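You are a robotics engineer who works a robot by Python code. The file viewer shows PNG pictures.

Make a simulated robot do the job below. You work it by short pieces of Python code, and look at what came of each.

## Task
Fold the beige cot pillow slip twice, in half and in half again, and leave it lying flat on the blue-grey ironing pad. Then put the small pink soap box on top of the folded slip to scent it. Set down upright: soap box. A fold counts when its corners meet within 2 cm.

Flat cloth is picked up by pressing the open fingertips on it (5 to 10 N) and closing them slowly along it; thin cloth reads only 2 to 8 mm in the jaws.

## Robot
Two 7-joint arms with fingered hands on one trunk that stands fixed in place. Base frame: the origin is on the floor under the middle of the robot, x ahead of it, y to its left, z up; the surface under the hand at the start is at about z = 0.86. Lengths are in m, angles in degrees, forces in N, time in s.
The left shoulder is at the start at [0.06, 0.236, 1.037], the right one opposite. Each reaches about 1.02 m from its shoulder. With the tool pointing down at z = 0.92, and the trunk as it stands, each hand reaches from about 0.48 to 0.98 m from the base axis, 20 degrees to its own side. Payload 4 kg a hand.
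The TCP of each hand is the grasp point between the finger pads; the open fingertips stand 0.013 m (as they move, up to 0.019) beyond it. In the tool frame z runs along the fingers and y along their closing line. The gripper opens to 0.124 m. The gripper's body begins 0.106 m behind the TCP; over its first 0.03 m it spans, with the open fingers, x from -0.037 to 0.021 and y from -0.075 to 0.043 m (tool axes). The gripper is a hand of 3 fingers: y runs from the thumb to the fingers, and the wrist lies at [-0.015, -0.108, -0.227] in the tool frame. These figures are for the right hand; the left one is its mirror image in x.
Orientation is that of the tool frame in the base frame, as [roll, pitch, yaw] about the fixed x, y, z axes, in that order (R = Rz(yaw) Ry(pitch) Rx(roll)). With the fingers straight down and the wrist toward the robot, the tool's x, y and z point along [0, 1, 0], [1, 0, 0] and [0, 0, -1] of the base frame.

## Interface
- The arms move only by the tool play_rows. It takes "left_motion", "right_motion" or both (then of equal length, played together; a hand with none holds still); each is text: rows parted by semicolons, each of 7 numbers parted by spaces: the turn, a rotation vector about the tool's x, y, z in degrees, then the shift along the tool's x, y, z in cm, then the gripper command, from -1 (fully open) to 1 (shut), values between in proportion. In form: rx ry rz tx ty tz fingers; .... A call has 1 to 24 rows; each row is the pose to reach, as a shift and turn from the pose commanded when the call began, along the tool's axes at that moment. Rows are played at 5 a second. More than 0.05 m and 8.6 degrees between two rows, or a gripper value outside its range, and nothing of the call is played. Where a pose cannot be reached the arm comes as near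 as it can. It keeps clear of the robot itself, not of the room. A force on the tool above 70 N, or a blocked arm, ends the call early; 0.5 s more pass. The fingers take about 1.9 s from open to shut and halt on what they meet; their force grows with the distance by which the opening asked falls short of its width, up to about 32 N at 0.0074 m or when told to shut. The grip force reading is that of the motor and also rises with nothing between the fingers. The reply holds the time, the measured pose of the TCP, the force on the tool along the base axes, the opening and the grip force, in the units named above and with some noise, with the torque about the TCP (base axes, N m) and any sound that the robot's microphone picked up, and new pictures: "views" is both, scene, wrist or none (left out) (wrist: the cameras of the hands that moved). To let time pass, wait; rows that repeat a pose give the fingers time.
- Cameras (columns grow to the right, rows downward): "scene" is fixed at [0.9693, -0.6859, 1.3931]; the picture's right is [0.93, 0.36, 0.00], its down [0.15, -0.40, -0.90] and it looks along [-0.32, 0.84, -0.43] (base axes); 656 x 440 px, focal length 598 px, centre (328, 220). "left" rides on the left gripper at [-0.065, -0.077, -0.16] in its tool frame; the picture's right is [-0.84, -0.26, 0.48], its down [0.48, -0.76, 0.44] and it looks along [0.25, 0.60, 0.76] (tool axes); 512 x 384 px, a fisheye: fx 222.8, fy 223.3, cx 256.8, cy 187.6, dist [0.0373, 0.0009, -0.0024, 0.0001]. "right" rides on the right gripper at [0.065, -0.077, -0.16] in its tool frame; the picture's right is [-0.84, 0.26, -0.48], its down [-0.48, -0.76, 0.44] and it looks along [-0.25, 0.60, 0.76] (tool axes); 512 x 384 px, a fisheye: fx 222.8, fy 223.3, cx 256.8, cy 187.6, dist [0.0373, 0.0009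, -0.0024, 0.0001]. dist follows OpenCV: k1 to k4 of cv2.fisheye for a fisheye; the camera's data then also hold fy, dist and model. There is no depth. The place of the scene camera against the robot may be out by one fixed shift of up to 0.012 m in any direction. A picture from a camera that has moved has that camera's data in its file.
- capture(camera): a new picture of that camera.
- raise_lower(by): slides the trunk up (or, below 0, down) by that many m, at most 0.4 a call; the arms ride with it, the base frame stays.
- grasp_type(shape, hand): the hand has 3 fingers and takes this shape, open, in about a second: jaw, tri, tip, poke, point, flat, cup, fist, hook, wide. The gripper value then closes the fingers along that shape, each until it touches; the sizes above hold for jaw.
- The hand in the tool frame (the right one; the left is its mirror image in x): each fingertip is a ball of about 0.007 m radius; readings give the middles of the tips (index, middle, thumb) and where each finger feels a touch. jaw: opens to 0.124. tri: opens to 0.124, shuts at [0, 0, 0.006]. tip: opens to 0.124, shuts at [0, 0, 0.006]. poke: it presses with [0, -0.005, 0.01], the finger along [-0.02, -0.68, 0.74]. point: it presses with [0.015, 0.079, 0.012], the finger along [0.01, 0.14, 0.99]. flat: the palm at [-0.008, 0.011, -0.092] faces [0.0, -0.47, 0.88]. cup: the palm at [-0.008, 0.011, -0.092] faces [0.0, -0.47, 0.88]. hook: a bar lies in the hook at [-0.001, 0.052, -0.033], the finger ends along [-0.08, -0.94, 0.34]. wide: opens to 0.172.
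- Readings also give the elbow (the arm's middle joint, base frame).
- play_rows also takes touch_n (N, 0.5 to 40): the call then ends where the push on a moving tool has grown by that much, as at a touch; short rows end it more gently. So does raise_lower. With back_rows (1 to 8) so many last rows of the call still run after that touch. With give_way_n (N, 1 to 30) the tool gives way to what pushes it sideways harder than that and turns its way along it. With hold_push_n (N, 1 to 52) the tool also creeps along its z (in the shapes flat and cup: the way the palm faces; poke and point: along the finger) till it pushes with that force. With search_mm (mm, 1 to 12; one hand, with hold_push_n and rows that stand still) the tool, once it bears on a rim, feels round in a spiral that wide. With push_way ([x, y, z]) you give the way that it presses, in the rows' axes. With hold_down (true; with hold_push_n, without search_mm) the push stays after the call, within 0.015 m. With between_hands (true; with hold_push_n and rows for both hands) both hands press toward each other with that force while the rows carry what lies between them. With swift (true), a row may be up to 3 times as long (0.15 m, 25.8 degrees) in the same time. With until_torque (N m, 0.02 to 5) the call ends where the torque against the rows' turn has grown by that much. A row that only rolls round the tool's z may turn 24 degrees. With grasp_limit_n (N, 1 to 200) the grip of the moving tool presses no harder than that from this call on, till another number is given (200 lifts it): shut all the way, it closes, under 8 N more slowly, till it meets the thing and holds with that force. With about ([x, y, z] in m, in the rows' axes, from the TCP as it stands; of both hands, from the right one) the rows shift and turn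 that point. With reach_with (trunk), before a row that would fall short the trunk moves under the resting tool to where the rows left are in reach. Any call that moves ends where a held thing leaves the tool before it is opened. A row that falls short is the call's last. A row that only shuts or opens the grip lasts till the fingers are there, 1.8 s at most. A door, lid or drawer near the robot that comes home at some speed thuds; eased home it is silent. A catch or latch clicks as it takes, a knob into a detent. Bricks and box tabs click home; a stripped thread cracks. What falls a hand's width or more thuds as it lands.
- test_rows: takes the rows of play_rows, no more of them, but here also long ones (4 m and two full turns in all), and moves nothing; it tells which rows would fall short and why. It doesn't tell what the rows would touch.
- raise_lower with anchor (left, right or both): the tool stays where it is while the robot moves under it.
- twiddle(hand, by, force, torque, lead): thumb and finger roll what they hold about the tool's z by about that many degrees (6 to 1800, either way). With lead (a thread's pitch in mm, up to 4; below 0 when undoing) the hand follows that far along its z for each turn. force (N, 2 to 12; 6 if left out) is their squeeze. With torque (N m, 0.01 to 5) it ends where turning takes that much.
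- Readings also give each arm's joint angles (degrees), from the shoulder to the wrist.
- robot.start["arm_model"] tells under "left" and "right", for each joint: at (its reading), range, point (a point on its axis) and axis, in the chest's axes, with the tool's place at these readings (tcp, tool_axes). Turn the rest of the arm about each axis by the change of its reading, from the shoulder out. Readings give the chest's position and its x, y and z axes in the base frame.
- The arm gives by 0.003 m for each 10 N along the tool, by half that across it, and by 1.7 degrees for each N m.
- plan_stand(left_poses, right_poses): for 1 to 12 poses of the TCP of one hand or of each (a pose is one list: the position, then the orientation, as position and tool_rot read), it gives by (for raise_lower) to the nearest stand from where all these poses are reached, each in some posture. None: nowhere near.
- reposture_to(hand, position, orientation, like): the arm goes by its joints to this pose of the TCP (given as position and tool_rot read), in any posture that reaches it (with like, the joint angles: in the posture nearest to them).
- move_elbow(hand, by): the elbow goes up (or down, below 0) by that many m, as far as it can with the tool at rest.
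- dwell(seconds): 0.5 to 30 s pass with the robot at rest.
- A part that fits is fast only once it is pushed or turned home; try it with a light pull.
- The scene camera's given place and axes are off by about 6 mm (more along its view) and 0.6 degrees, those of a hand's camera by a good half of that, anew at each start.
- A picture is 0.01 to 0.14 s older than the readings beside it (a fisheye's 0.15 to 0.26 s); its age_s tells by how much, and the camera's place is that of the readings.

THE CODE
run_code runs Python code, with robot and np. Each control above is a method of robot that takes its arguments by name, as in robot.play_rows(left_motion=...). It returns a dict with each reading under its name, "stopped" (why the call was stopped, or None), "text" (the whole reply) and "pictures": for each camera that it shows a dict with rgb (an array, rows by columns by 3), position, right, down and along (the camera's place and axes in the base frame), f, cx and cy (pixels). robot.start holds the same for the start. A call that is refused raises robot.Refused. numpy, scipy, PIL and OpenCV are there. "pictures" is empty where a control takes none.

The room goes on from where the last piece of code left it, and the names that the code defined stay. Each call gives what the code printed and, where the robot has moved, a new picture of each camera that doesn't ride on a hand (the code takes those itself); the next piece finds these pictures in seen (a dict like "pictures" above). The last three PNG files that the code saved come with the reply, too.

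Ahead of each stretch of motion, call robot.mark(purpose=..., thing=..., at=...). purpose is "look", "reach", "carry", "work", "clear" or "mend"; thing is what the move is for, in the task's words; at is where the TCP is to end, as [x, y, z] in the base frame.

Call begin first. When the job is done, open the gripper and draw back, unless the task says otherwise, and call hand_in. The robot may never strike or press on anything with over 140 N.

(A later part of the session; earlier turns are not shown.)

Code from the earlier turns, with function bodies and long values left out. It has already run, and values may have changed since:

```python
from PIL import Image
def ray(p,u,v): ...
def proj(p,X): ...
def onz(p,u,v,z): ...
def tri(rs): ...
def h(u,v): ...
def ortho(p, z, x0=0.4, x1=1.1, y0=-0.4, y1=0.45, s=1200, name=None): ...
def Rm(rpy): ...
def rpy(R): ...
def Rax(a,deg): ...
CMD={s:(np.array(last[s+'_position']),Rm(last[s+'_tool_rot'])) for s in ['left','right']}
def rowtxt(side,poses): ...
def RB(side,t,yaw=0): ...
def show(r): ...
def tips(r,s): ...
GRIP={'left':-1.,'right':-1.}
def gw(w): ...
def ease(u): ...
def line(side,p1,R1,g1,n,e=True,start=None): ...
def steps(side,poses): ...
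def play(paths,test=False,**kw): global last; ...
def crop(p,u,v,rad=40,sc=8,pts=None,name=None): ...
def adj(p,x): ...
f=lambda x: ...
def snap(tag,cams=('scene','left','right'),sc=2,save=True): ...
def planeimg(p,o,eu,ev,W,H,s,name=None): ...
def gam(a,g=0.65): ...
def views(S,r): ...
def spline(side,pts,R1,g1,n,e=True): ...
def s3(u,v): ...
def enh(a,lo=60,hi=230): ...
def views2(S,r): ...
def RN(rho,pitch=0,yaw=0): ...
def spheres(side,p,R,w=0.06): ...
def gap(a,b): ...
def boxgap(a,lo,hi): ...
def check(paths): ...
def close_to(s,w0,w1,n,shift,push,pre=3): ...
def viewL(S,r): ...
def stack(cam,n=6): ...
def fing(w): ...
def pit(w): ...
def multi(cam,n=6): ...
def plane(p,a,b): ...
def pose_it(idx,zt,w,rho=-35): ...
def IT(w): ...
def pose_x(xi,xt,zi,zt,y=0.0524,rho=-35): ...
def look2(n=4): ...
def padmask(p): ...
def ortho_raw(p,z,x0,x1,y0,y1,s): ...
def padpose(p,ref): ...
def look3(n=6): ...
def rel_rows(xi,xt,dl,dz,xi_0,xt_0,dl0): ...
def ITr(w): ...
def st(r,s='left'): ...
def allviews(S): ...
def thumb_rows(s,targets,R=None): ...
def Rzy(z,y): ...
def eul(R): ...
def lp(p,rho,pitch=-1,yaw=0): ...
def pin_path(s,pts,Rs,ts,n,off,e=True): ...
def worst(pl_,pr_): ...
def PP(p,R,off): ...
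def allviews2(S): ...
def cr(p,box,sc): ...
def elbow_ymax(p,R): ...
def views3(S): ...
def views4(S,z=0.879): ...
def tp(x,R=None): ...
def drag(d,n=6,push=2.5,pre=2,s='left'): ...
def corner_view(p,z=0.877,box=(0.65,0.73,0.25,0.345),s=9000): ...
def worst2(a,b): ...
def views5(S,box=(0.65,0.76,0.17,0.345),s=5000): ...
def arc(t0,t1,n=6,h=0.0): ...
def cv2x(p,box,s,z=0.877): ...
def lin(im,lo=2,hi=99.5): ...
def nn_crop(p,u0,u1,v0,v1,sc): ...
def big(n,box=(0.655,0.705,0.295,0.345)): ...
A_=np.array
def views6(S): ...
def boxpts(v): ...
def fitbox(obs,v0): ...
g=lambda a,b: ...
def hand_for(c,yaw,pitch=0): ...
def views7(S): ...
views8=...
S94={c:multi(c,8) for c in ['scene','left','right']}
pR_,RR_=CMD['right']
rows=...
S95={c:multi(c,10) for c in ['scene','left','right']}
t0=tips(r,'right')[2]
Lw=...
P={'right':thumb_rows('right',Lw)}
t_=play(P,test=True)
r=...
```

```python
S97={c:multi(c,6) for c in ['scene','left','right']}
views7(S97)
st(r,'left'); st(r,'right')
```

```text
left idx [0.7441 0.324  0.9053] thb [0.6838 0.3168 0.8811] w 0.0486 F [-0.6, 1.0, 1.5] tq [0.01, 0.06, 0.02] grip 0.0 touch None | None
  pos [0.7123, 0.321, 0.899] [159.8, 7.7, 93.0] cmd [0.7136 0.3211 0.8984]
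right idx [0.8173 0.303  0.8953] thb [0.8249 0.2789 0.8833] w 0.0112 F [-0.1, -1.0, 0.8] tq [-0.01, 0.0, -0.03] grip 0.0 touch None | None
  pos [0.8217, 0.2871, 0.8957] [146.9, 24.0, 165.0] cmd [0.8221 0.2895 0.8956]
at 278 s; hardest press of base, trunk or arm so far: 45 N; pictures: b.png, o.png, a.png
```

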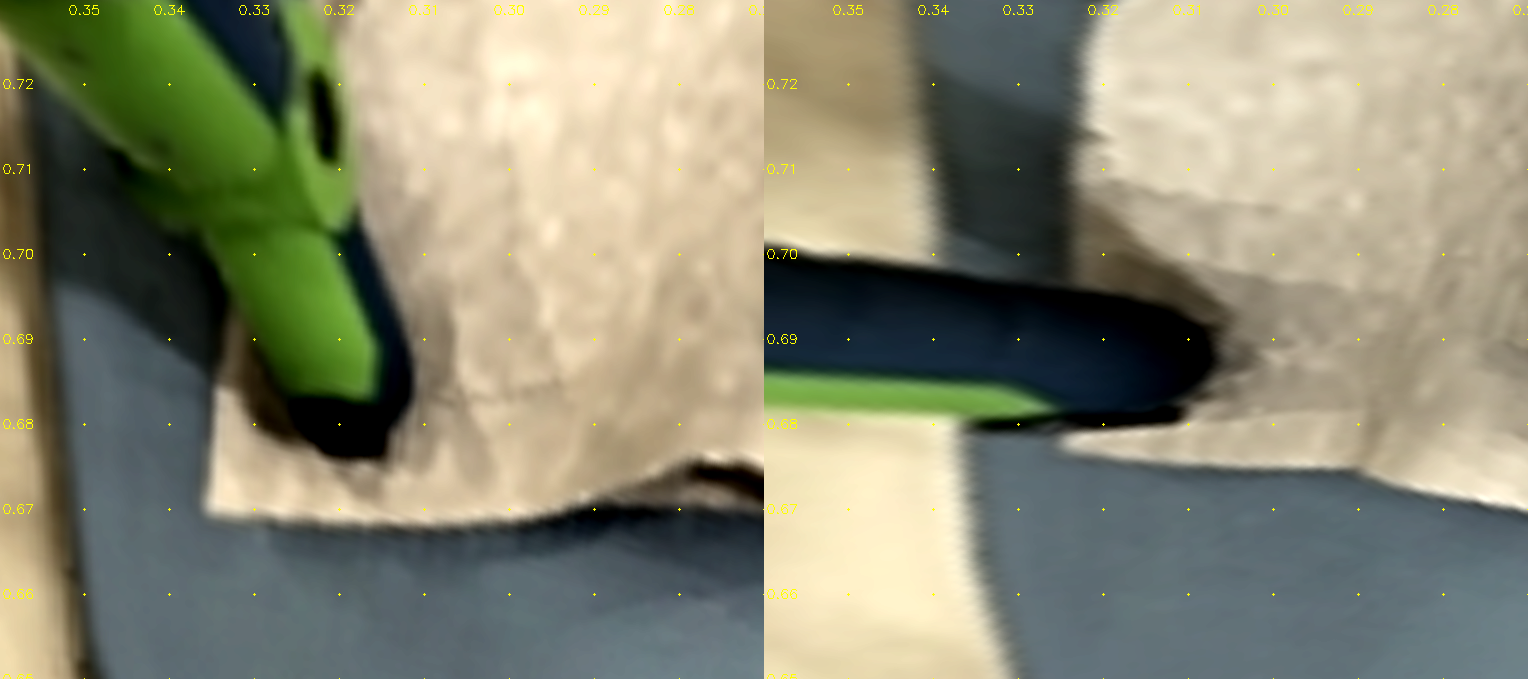

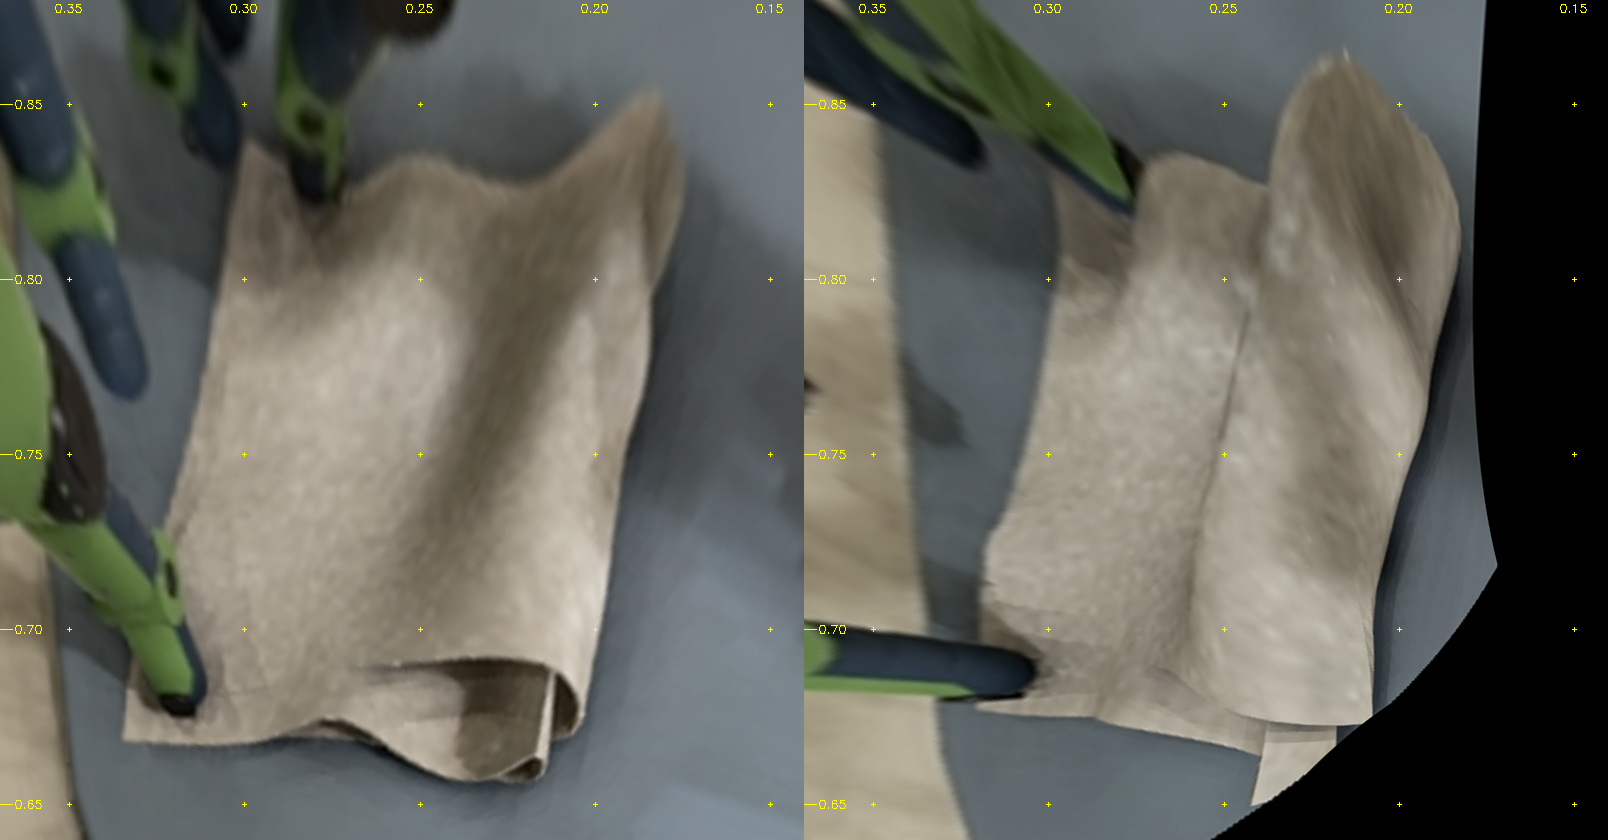

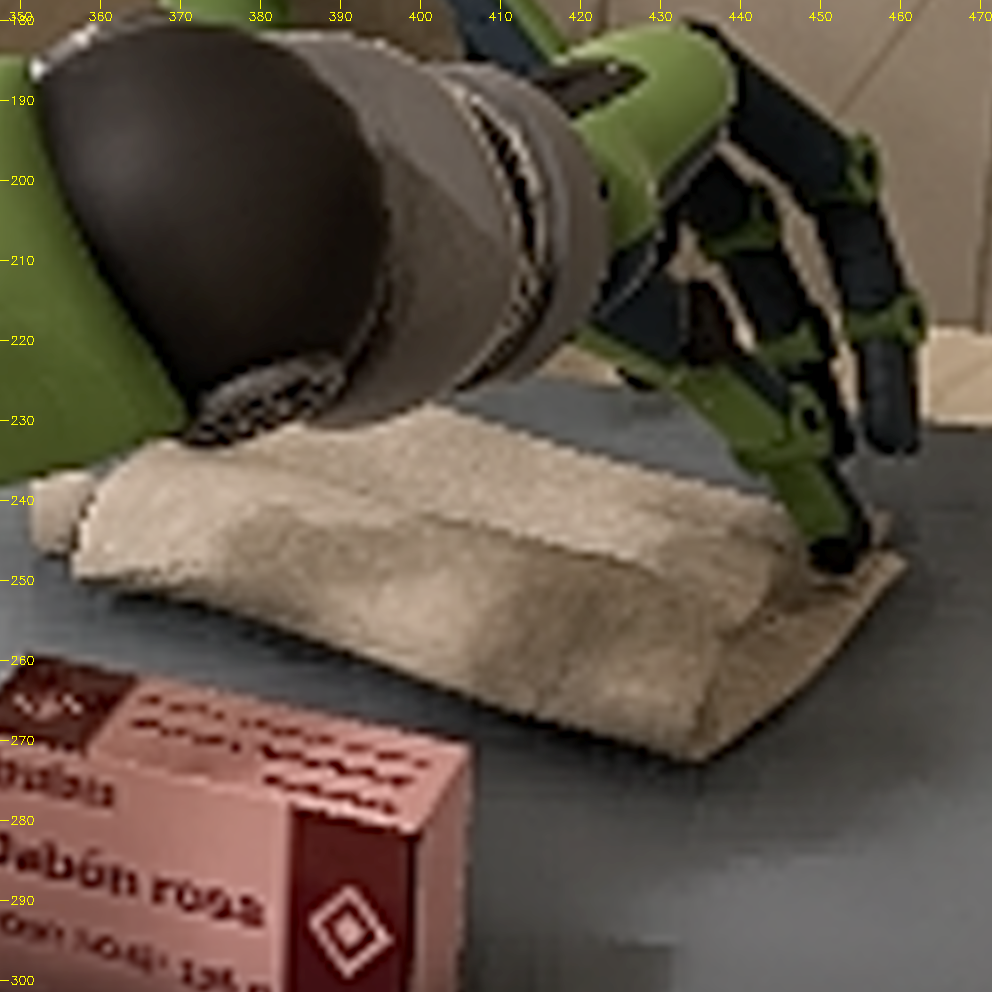

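```python
def thumb_abs(s,targets):
    p0=np.array(r[s+'_position']); t0=tips(r,s)[2]
    return [(p0+(np.array(t)-t0),CMD[s][1],GRIP[s]) for t in targets]
L=thumb_abs('left',[(0.6845,0.3168,0.8865),(0.687,0.3155,0.8895),(0.691,0.3135,0.8875),(0.6915,0.313,0.8835),(0.6915,0.313,0.8818)])
pR,RR=CMD['right']
Rr=[(pR+A_([0,-0.001,-0.0009])*k,RR,GRIP['right']) for k in [0.6,1,1,1,1]]
check({'left':L,'right':Rr})
robot.mark(purpose='work',thing='pillow slip',at=[float(x) for x in L[-1][0]])
r=play({'left':L,'right':Rr}); st(r,'left'); st(r,'right')
S98={c:multi(c,5) for c in ['scene','left','right']}
views7(S98)
```

```text
hands [0.037 0.035 0.032 0.03  0.03 ]
left {'soap': np.float64(0.208), 'iron': np.float64(0.438), 'handle': np.float64(0.471)} top(body) 0.029
right {'soap': np.float64(0.036), 'iron': np.float64(0.235), 'handle': np.float64(0.264)} top(body) 0.02
left idx [0.7516 0.321  0.9074] thb [0.6914 0.3135 0.8835] w 0.0491 F [-0.3, 0.6, 0.3] tq [-0.03, 0.01, 0.0] grip 0.0 touch None | None
  pos [0.7198, 0.318, 0.901] [159.7, 7.6, 92.9] cmd [0.72   0.3172 0.8997]
right idx [0.8172 0.3027 0.8945] thb [0.8257 0.2787 0.8825] w 0.0113 F [-0.6, 0.9, 1.8] tq [-0.01, -0.04, 0.01] grip 0.1 touch None | None
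  pos [0.8216, 0.2868, 0.8949] [146.8, 24.1, 164.9] cmd [0.8221 0.2885 0.8947]
at 280 s; hardest press of base, trunk or arm so far: 45 N; pictures: scene, b.png, o.png, a.png
```

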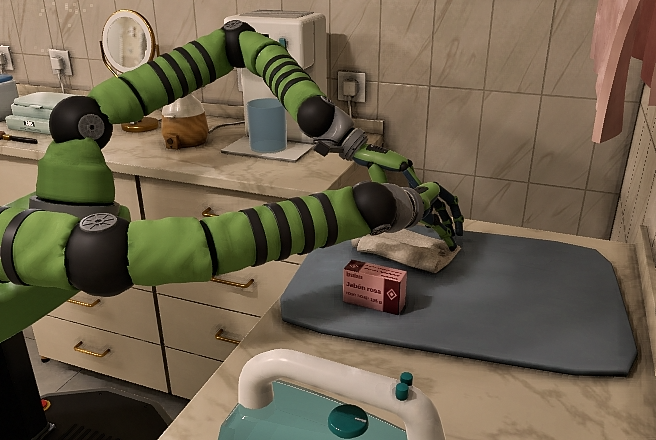

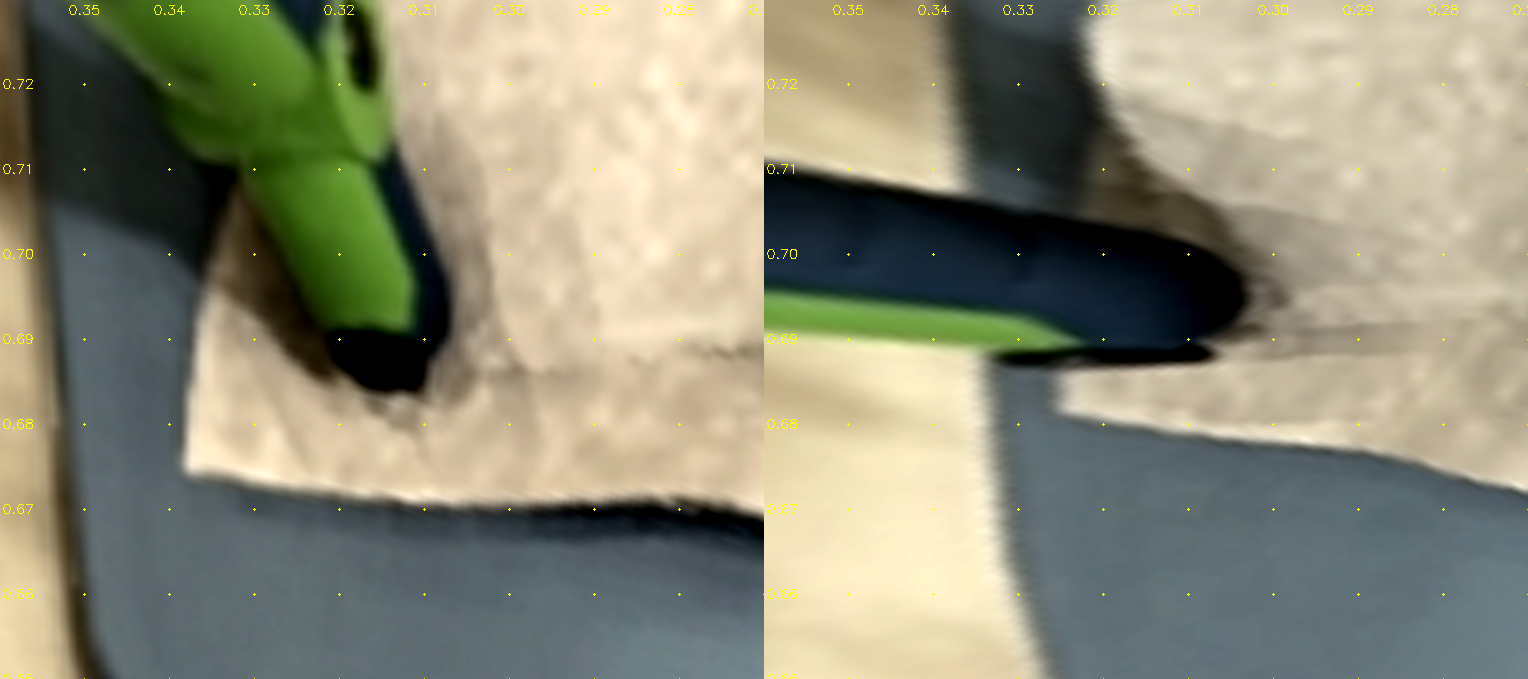

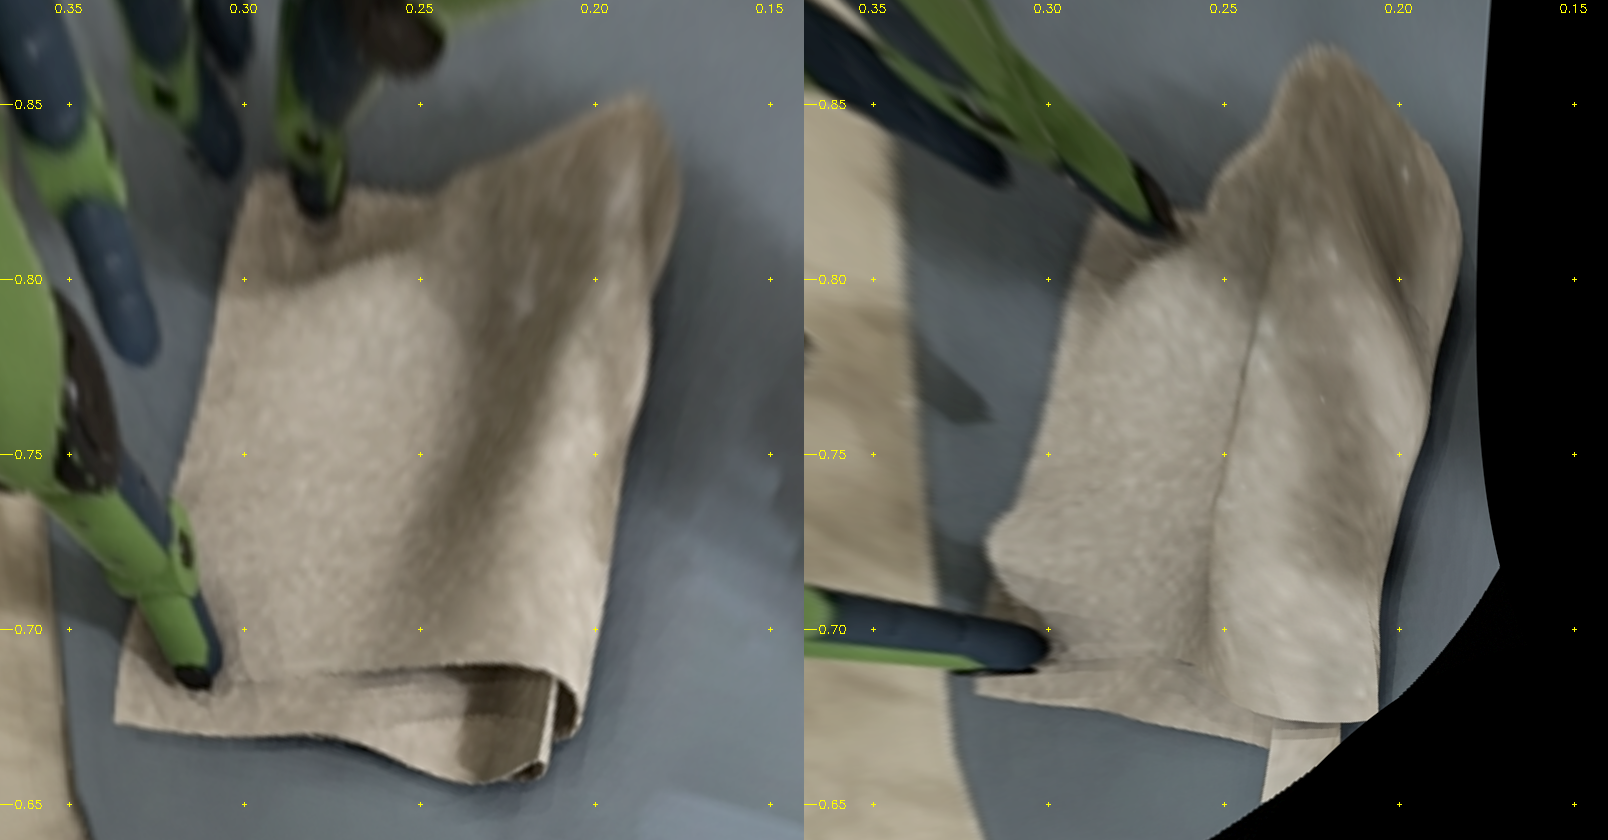

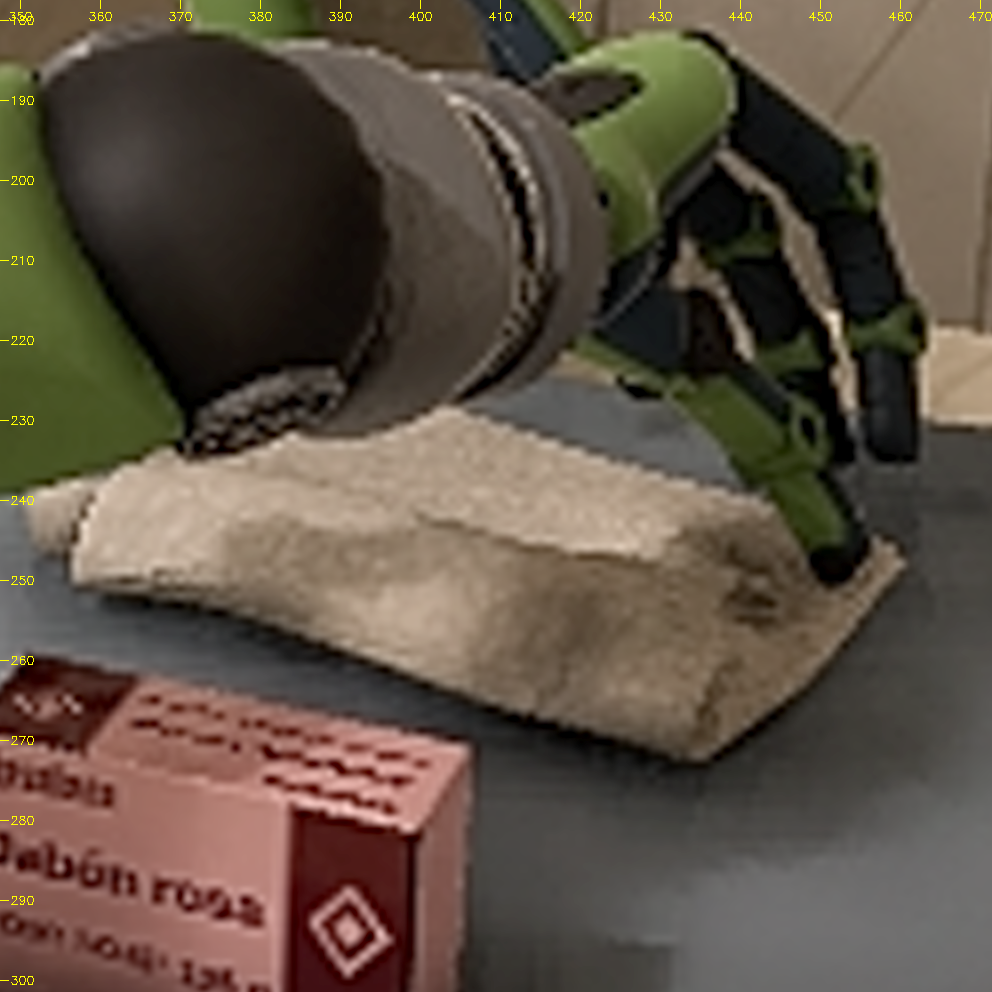

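```python
CMD['left']=(A_(r['left_position']),Rm(r['left_tool_rot']))
p0,R0=CMD['left']
d=A_([-0.0105,0.005,0])
L=[(p0+d*k,R0,GRIP['left']) for k in [0,0,0,0,0.15,0.35,0.6,0.85,1,1]]
robot.mark(purpose='work',thing='pillow slip',at=[float(x) for x in L[-1][0]])
r=play({'left':L},hold_push_n=2.2,push_way=list(map(float,R0.T@A_([0,0,-1.])))); st(r,'left'); st(r,'right')
S99={c:multi(c,5) for c in ['scene','left','right']}
views7(S99)
```

```text
left idx [0.7419 0.3244 0.9048] thb [0.6823 0.3179 0.8805] w 0.0481 F [0.0, 0.2, 2.8] tq [0.02, 0.02, 0.05] grip 0.0 touch None | None
  pos [0.7101, 0.3214, 0.8985] [159.8, 7.7, 92.9] cmd [0.7101 0.3214 0.8985]
right idx [0.8171 0.3027 0.8945] thb [0.8253 0.279  0.8812] w 0.0116 F [-0.5, -0.6, 0.9] tq [-0.01, -0.01, 0.03] grip 0.0 touch None | None
  pos [0.8215, 0.2868, 0.8949] [146.9, 24.1, 165.0] cmd [0.8221 0.2885 0.8947]
at 282 s; hardest press of base, trunk or arm so far: 45 N; pictures: scene, b.png, o.png, a.png
```

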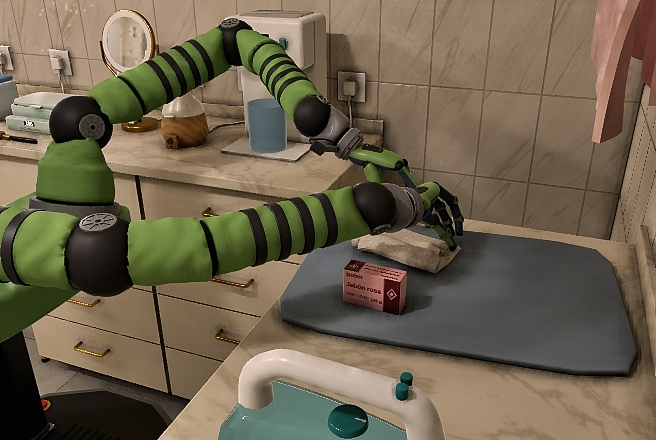

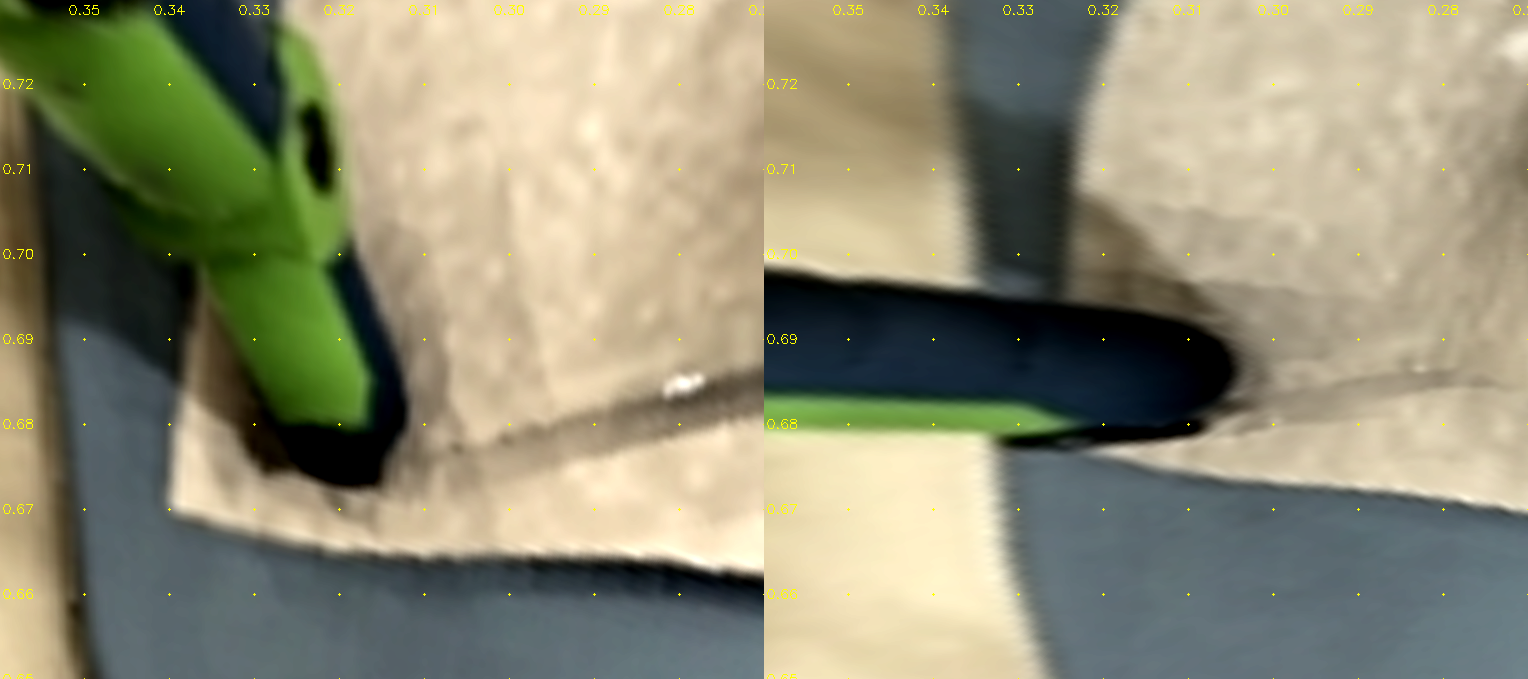

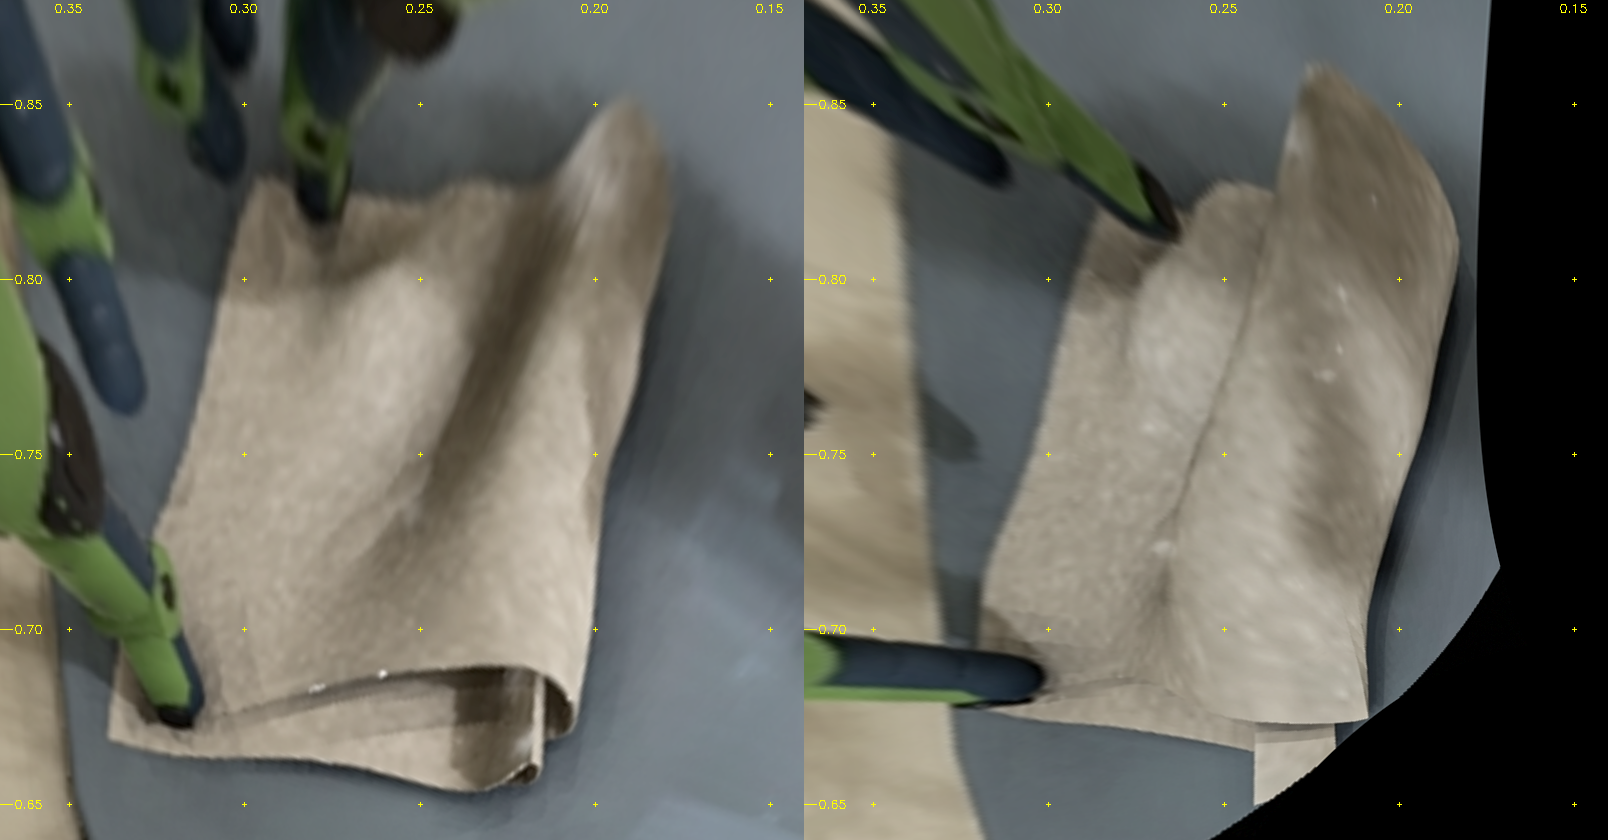

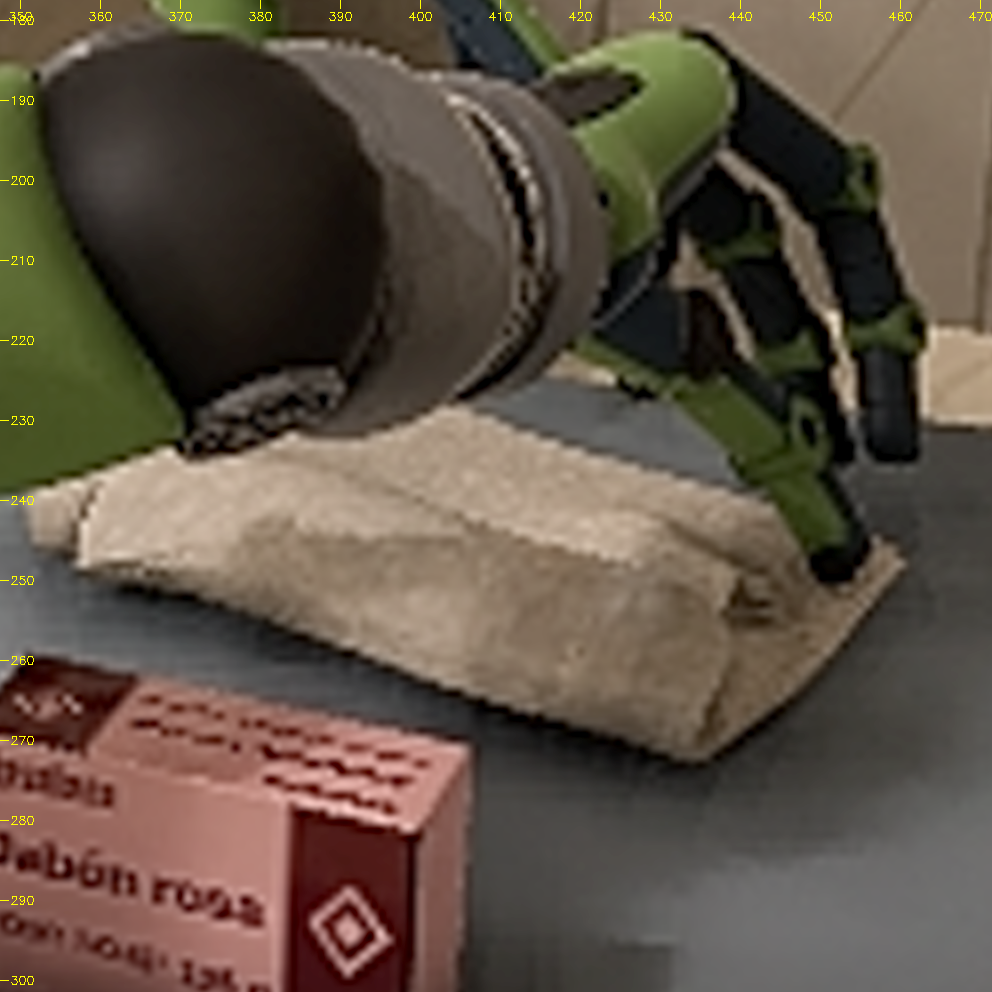

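```python
CMD['right']=(A_(r['right_position']),Rm(r['right_tool_rot']))
p0,R0=CMD['right']
Rr=[(p0+A_(d),R0,GRIP['right']) for d in [(0,0,0.003),(0,0,0.010),(0,-0.002,0.022),(0,-0.006,0.035),(0,-0.010,0.043)]]
check({'right':Rr})
robot.mark(purpose='clear',thing='pillow slip',at=[float(x) for x in Rr[-1][0]])
r=play({'right':Rr}); st(r,'left'); st(r,'right')
S100={c:multi(c,5) for c in ['scene','left','right']}
views8(S100)
```

```text
hands [0.04  0.039 0.041 0.046 0.05 ]
right {'soap': np.float64(0.04), 'iron': np.float64(0.235), 'handle': np.float64(0.256)} top(body) 0.023
left idx [0.742  0.3244 0.9049] thb [0.6817 0.3171 0.8811] w 0.0488 F [1.1, -0.2, 1.8] tq [-0.01, 0.06, -0.01] grip 0.0 touch None | None
  pos [0.7102, 0.3214, 0.8986] [159.8, 7.6, 92.9] cmd [0.7101 0.3214 0.8985]
right idx [0.8192 0.2922 0.9354] thb [0.8267 0.2665 0.9233] w 0.0111 F [0.2, -0.1, -0.2] tq [-0.01, 0.0, 0.01] grip 0.0 touch None | None
  pos [0.8236, 0.2763, 0.9358] [146.9, 24.1, 165.0] cmd [0.8215 0.2768 0.9379]
at 283 s; hardest press of base, trunk or arm so far: 45 N; pictures: scene, o.png, a.png, b.png
```

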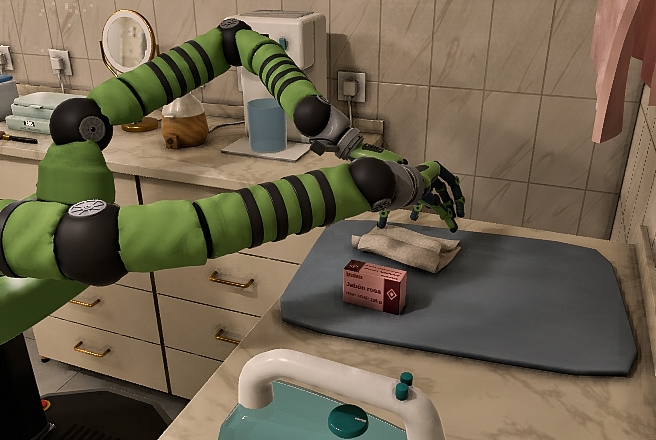

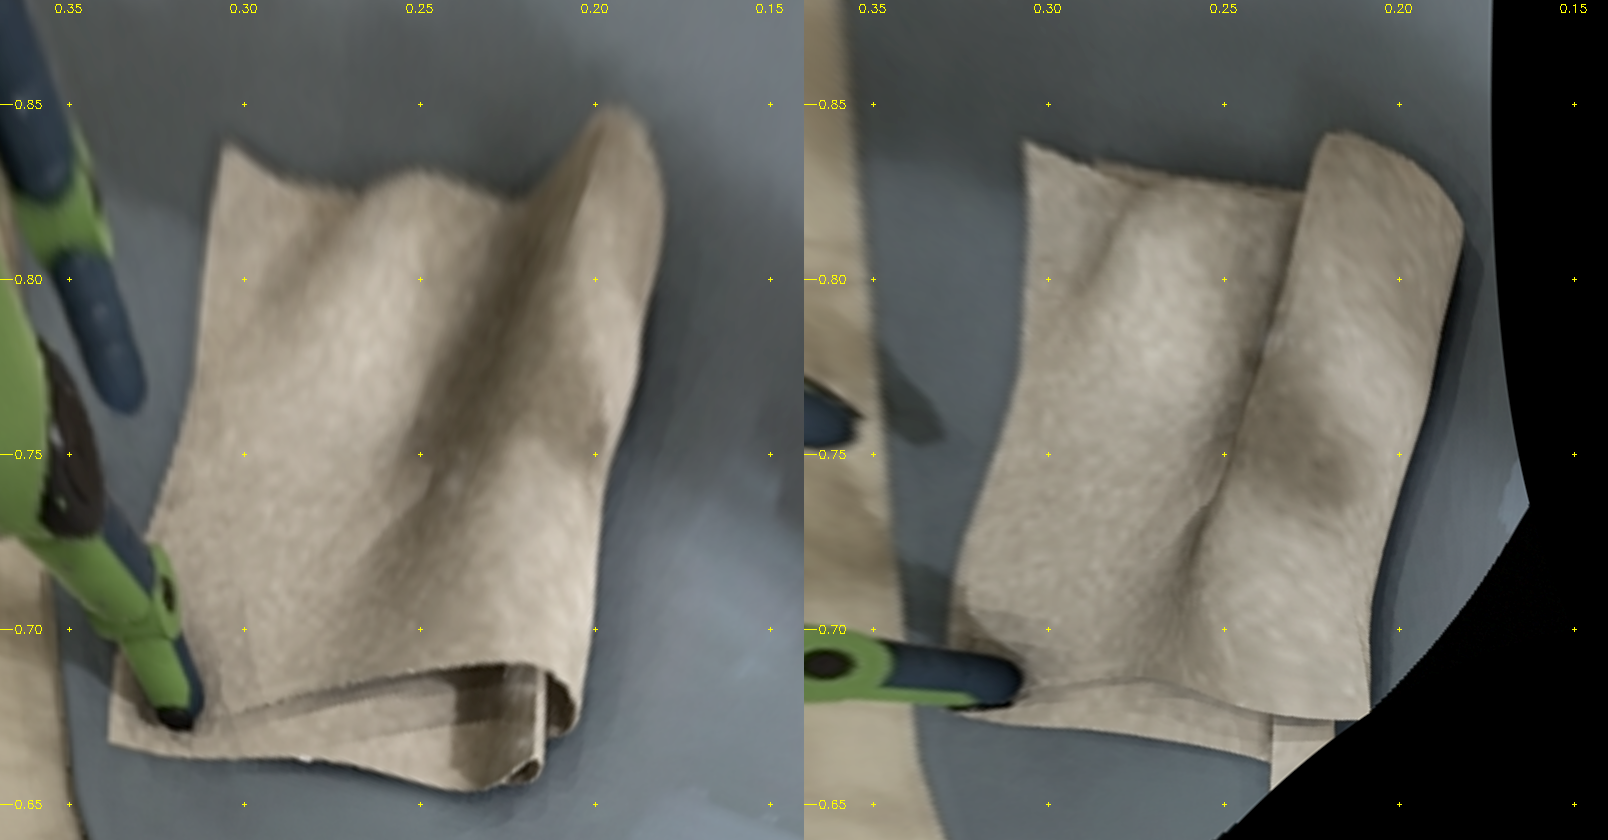

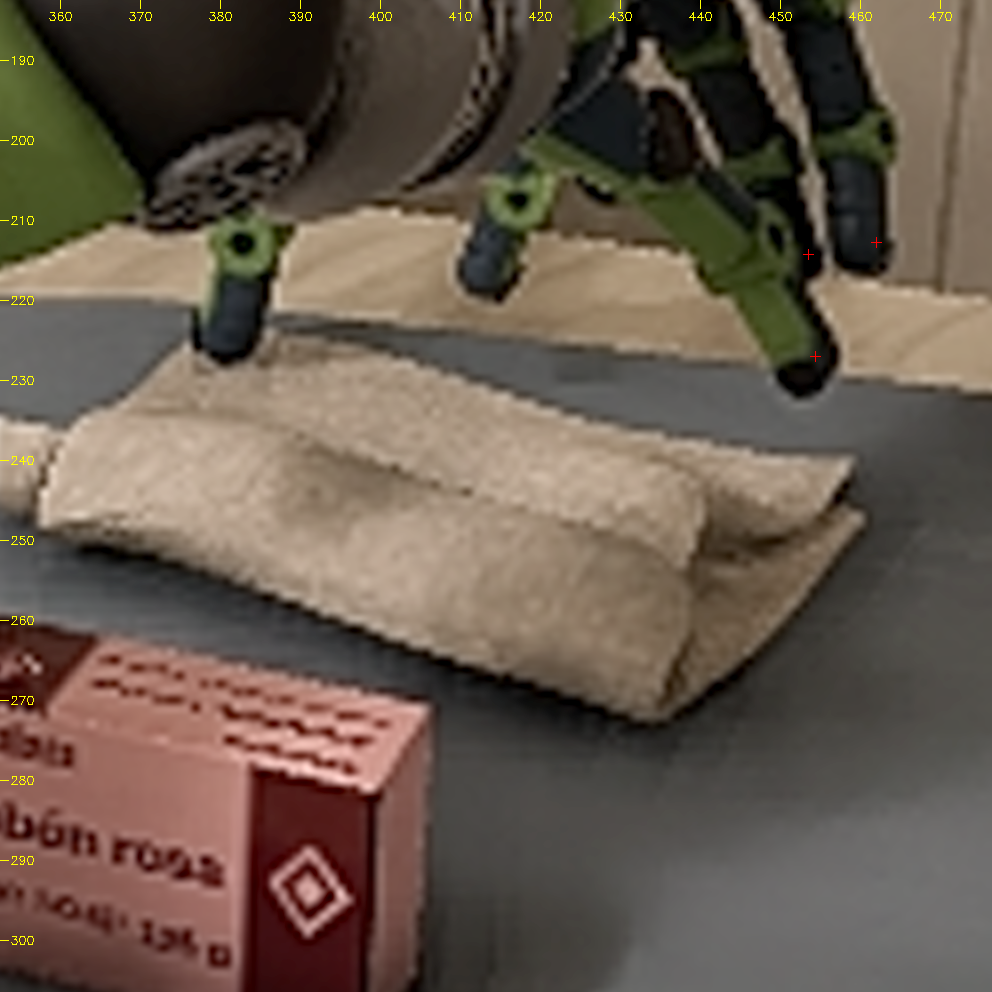

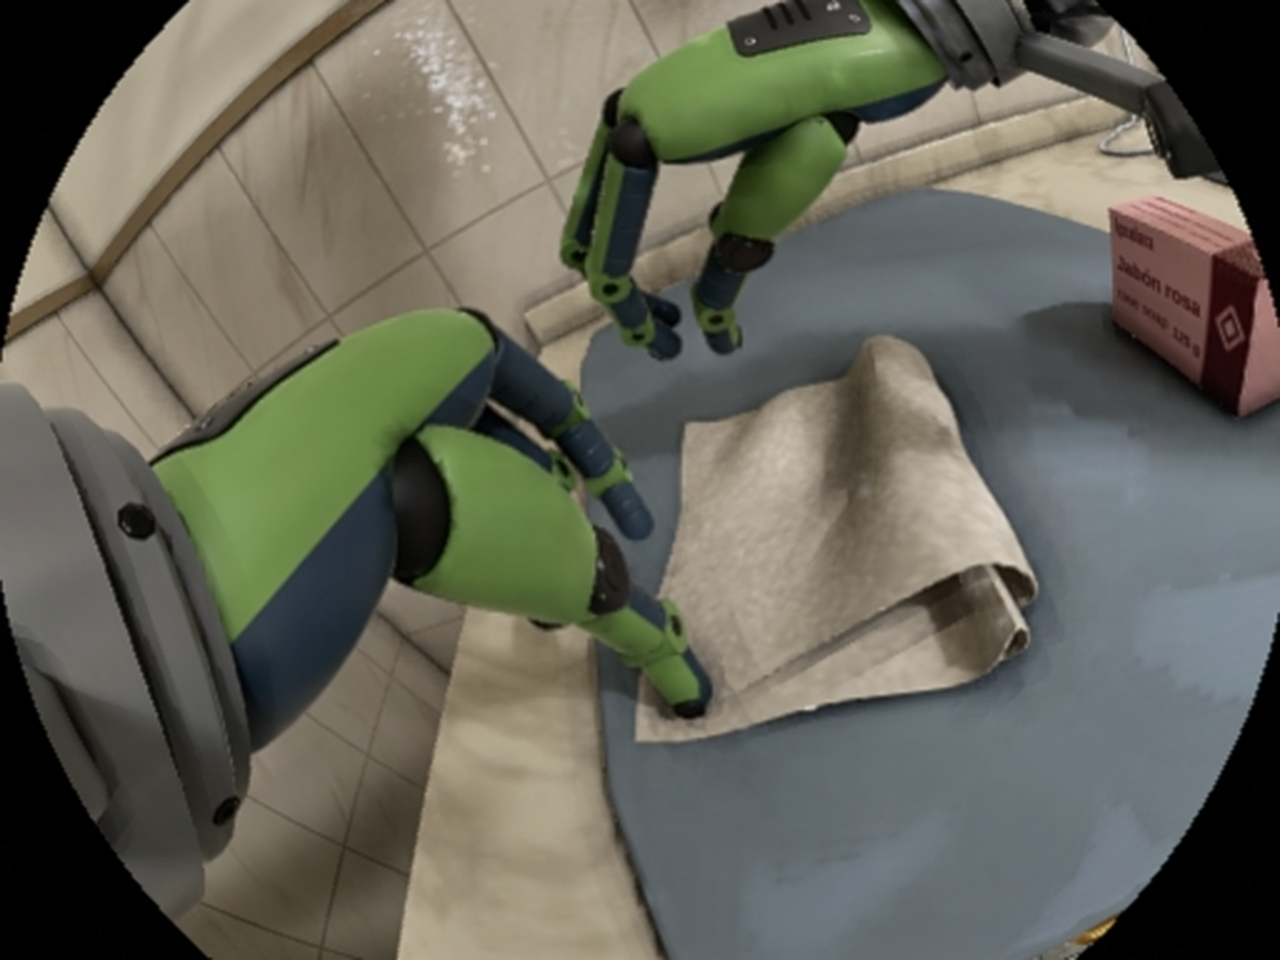

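```python
uvR=proj(S100['right'],A_([[0.835,0.30,0.88]]))[0]; uvL=proj(S100['left'],A_([[0.835,0.30,0.88]]))[0]; print(uvR,uvL)
Image.fromarray(np.hstack([gam(crop(S100['right'],int(uvR[0]),int(uvR[1]),25,16),0.7),gam(crop(S100['left'],int(uvL[0]),int(uvL[1]),25,16),0.7)])).save('b.png')
Image.fromarray(gam(crop(S100['scene'],450,250,25,16),0.7)).save('a.png')
Image.fromarray(gam(S100['right']['rgb'],0.85)).resize((1280,960),Image.LANCZOS).save('o.png')
```

```text
[210.27509537 251.42395552] [277.8692229 167.9784206]
at 283 s; hardest press of base, trunk or arm so far: 45 N; pictures: b.png, a.png, o.png
```

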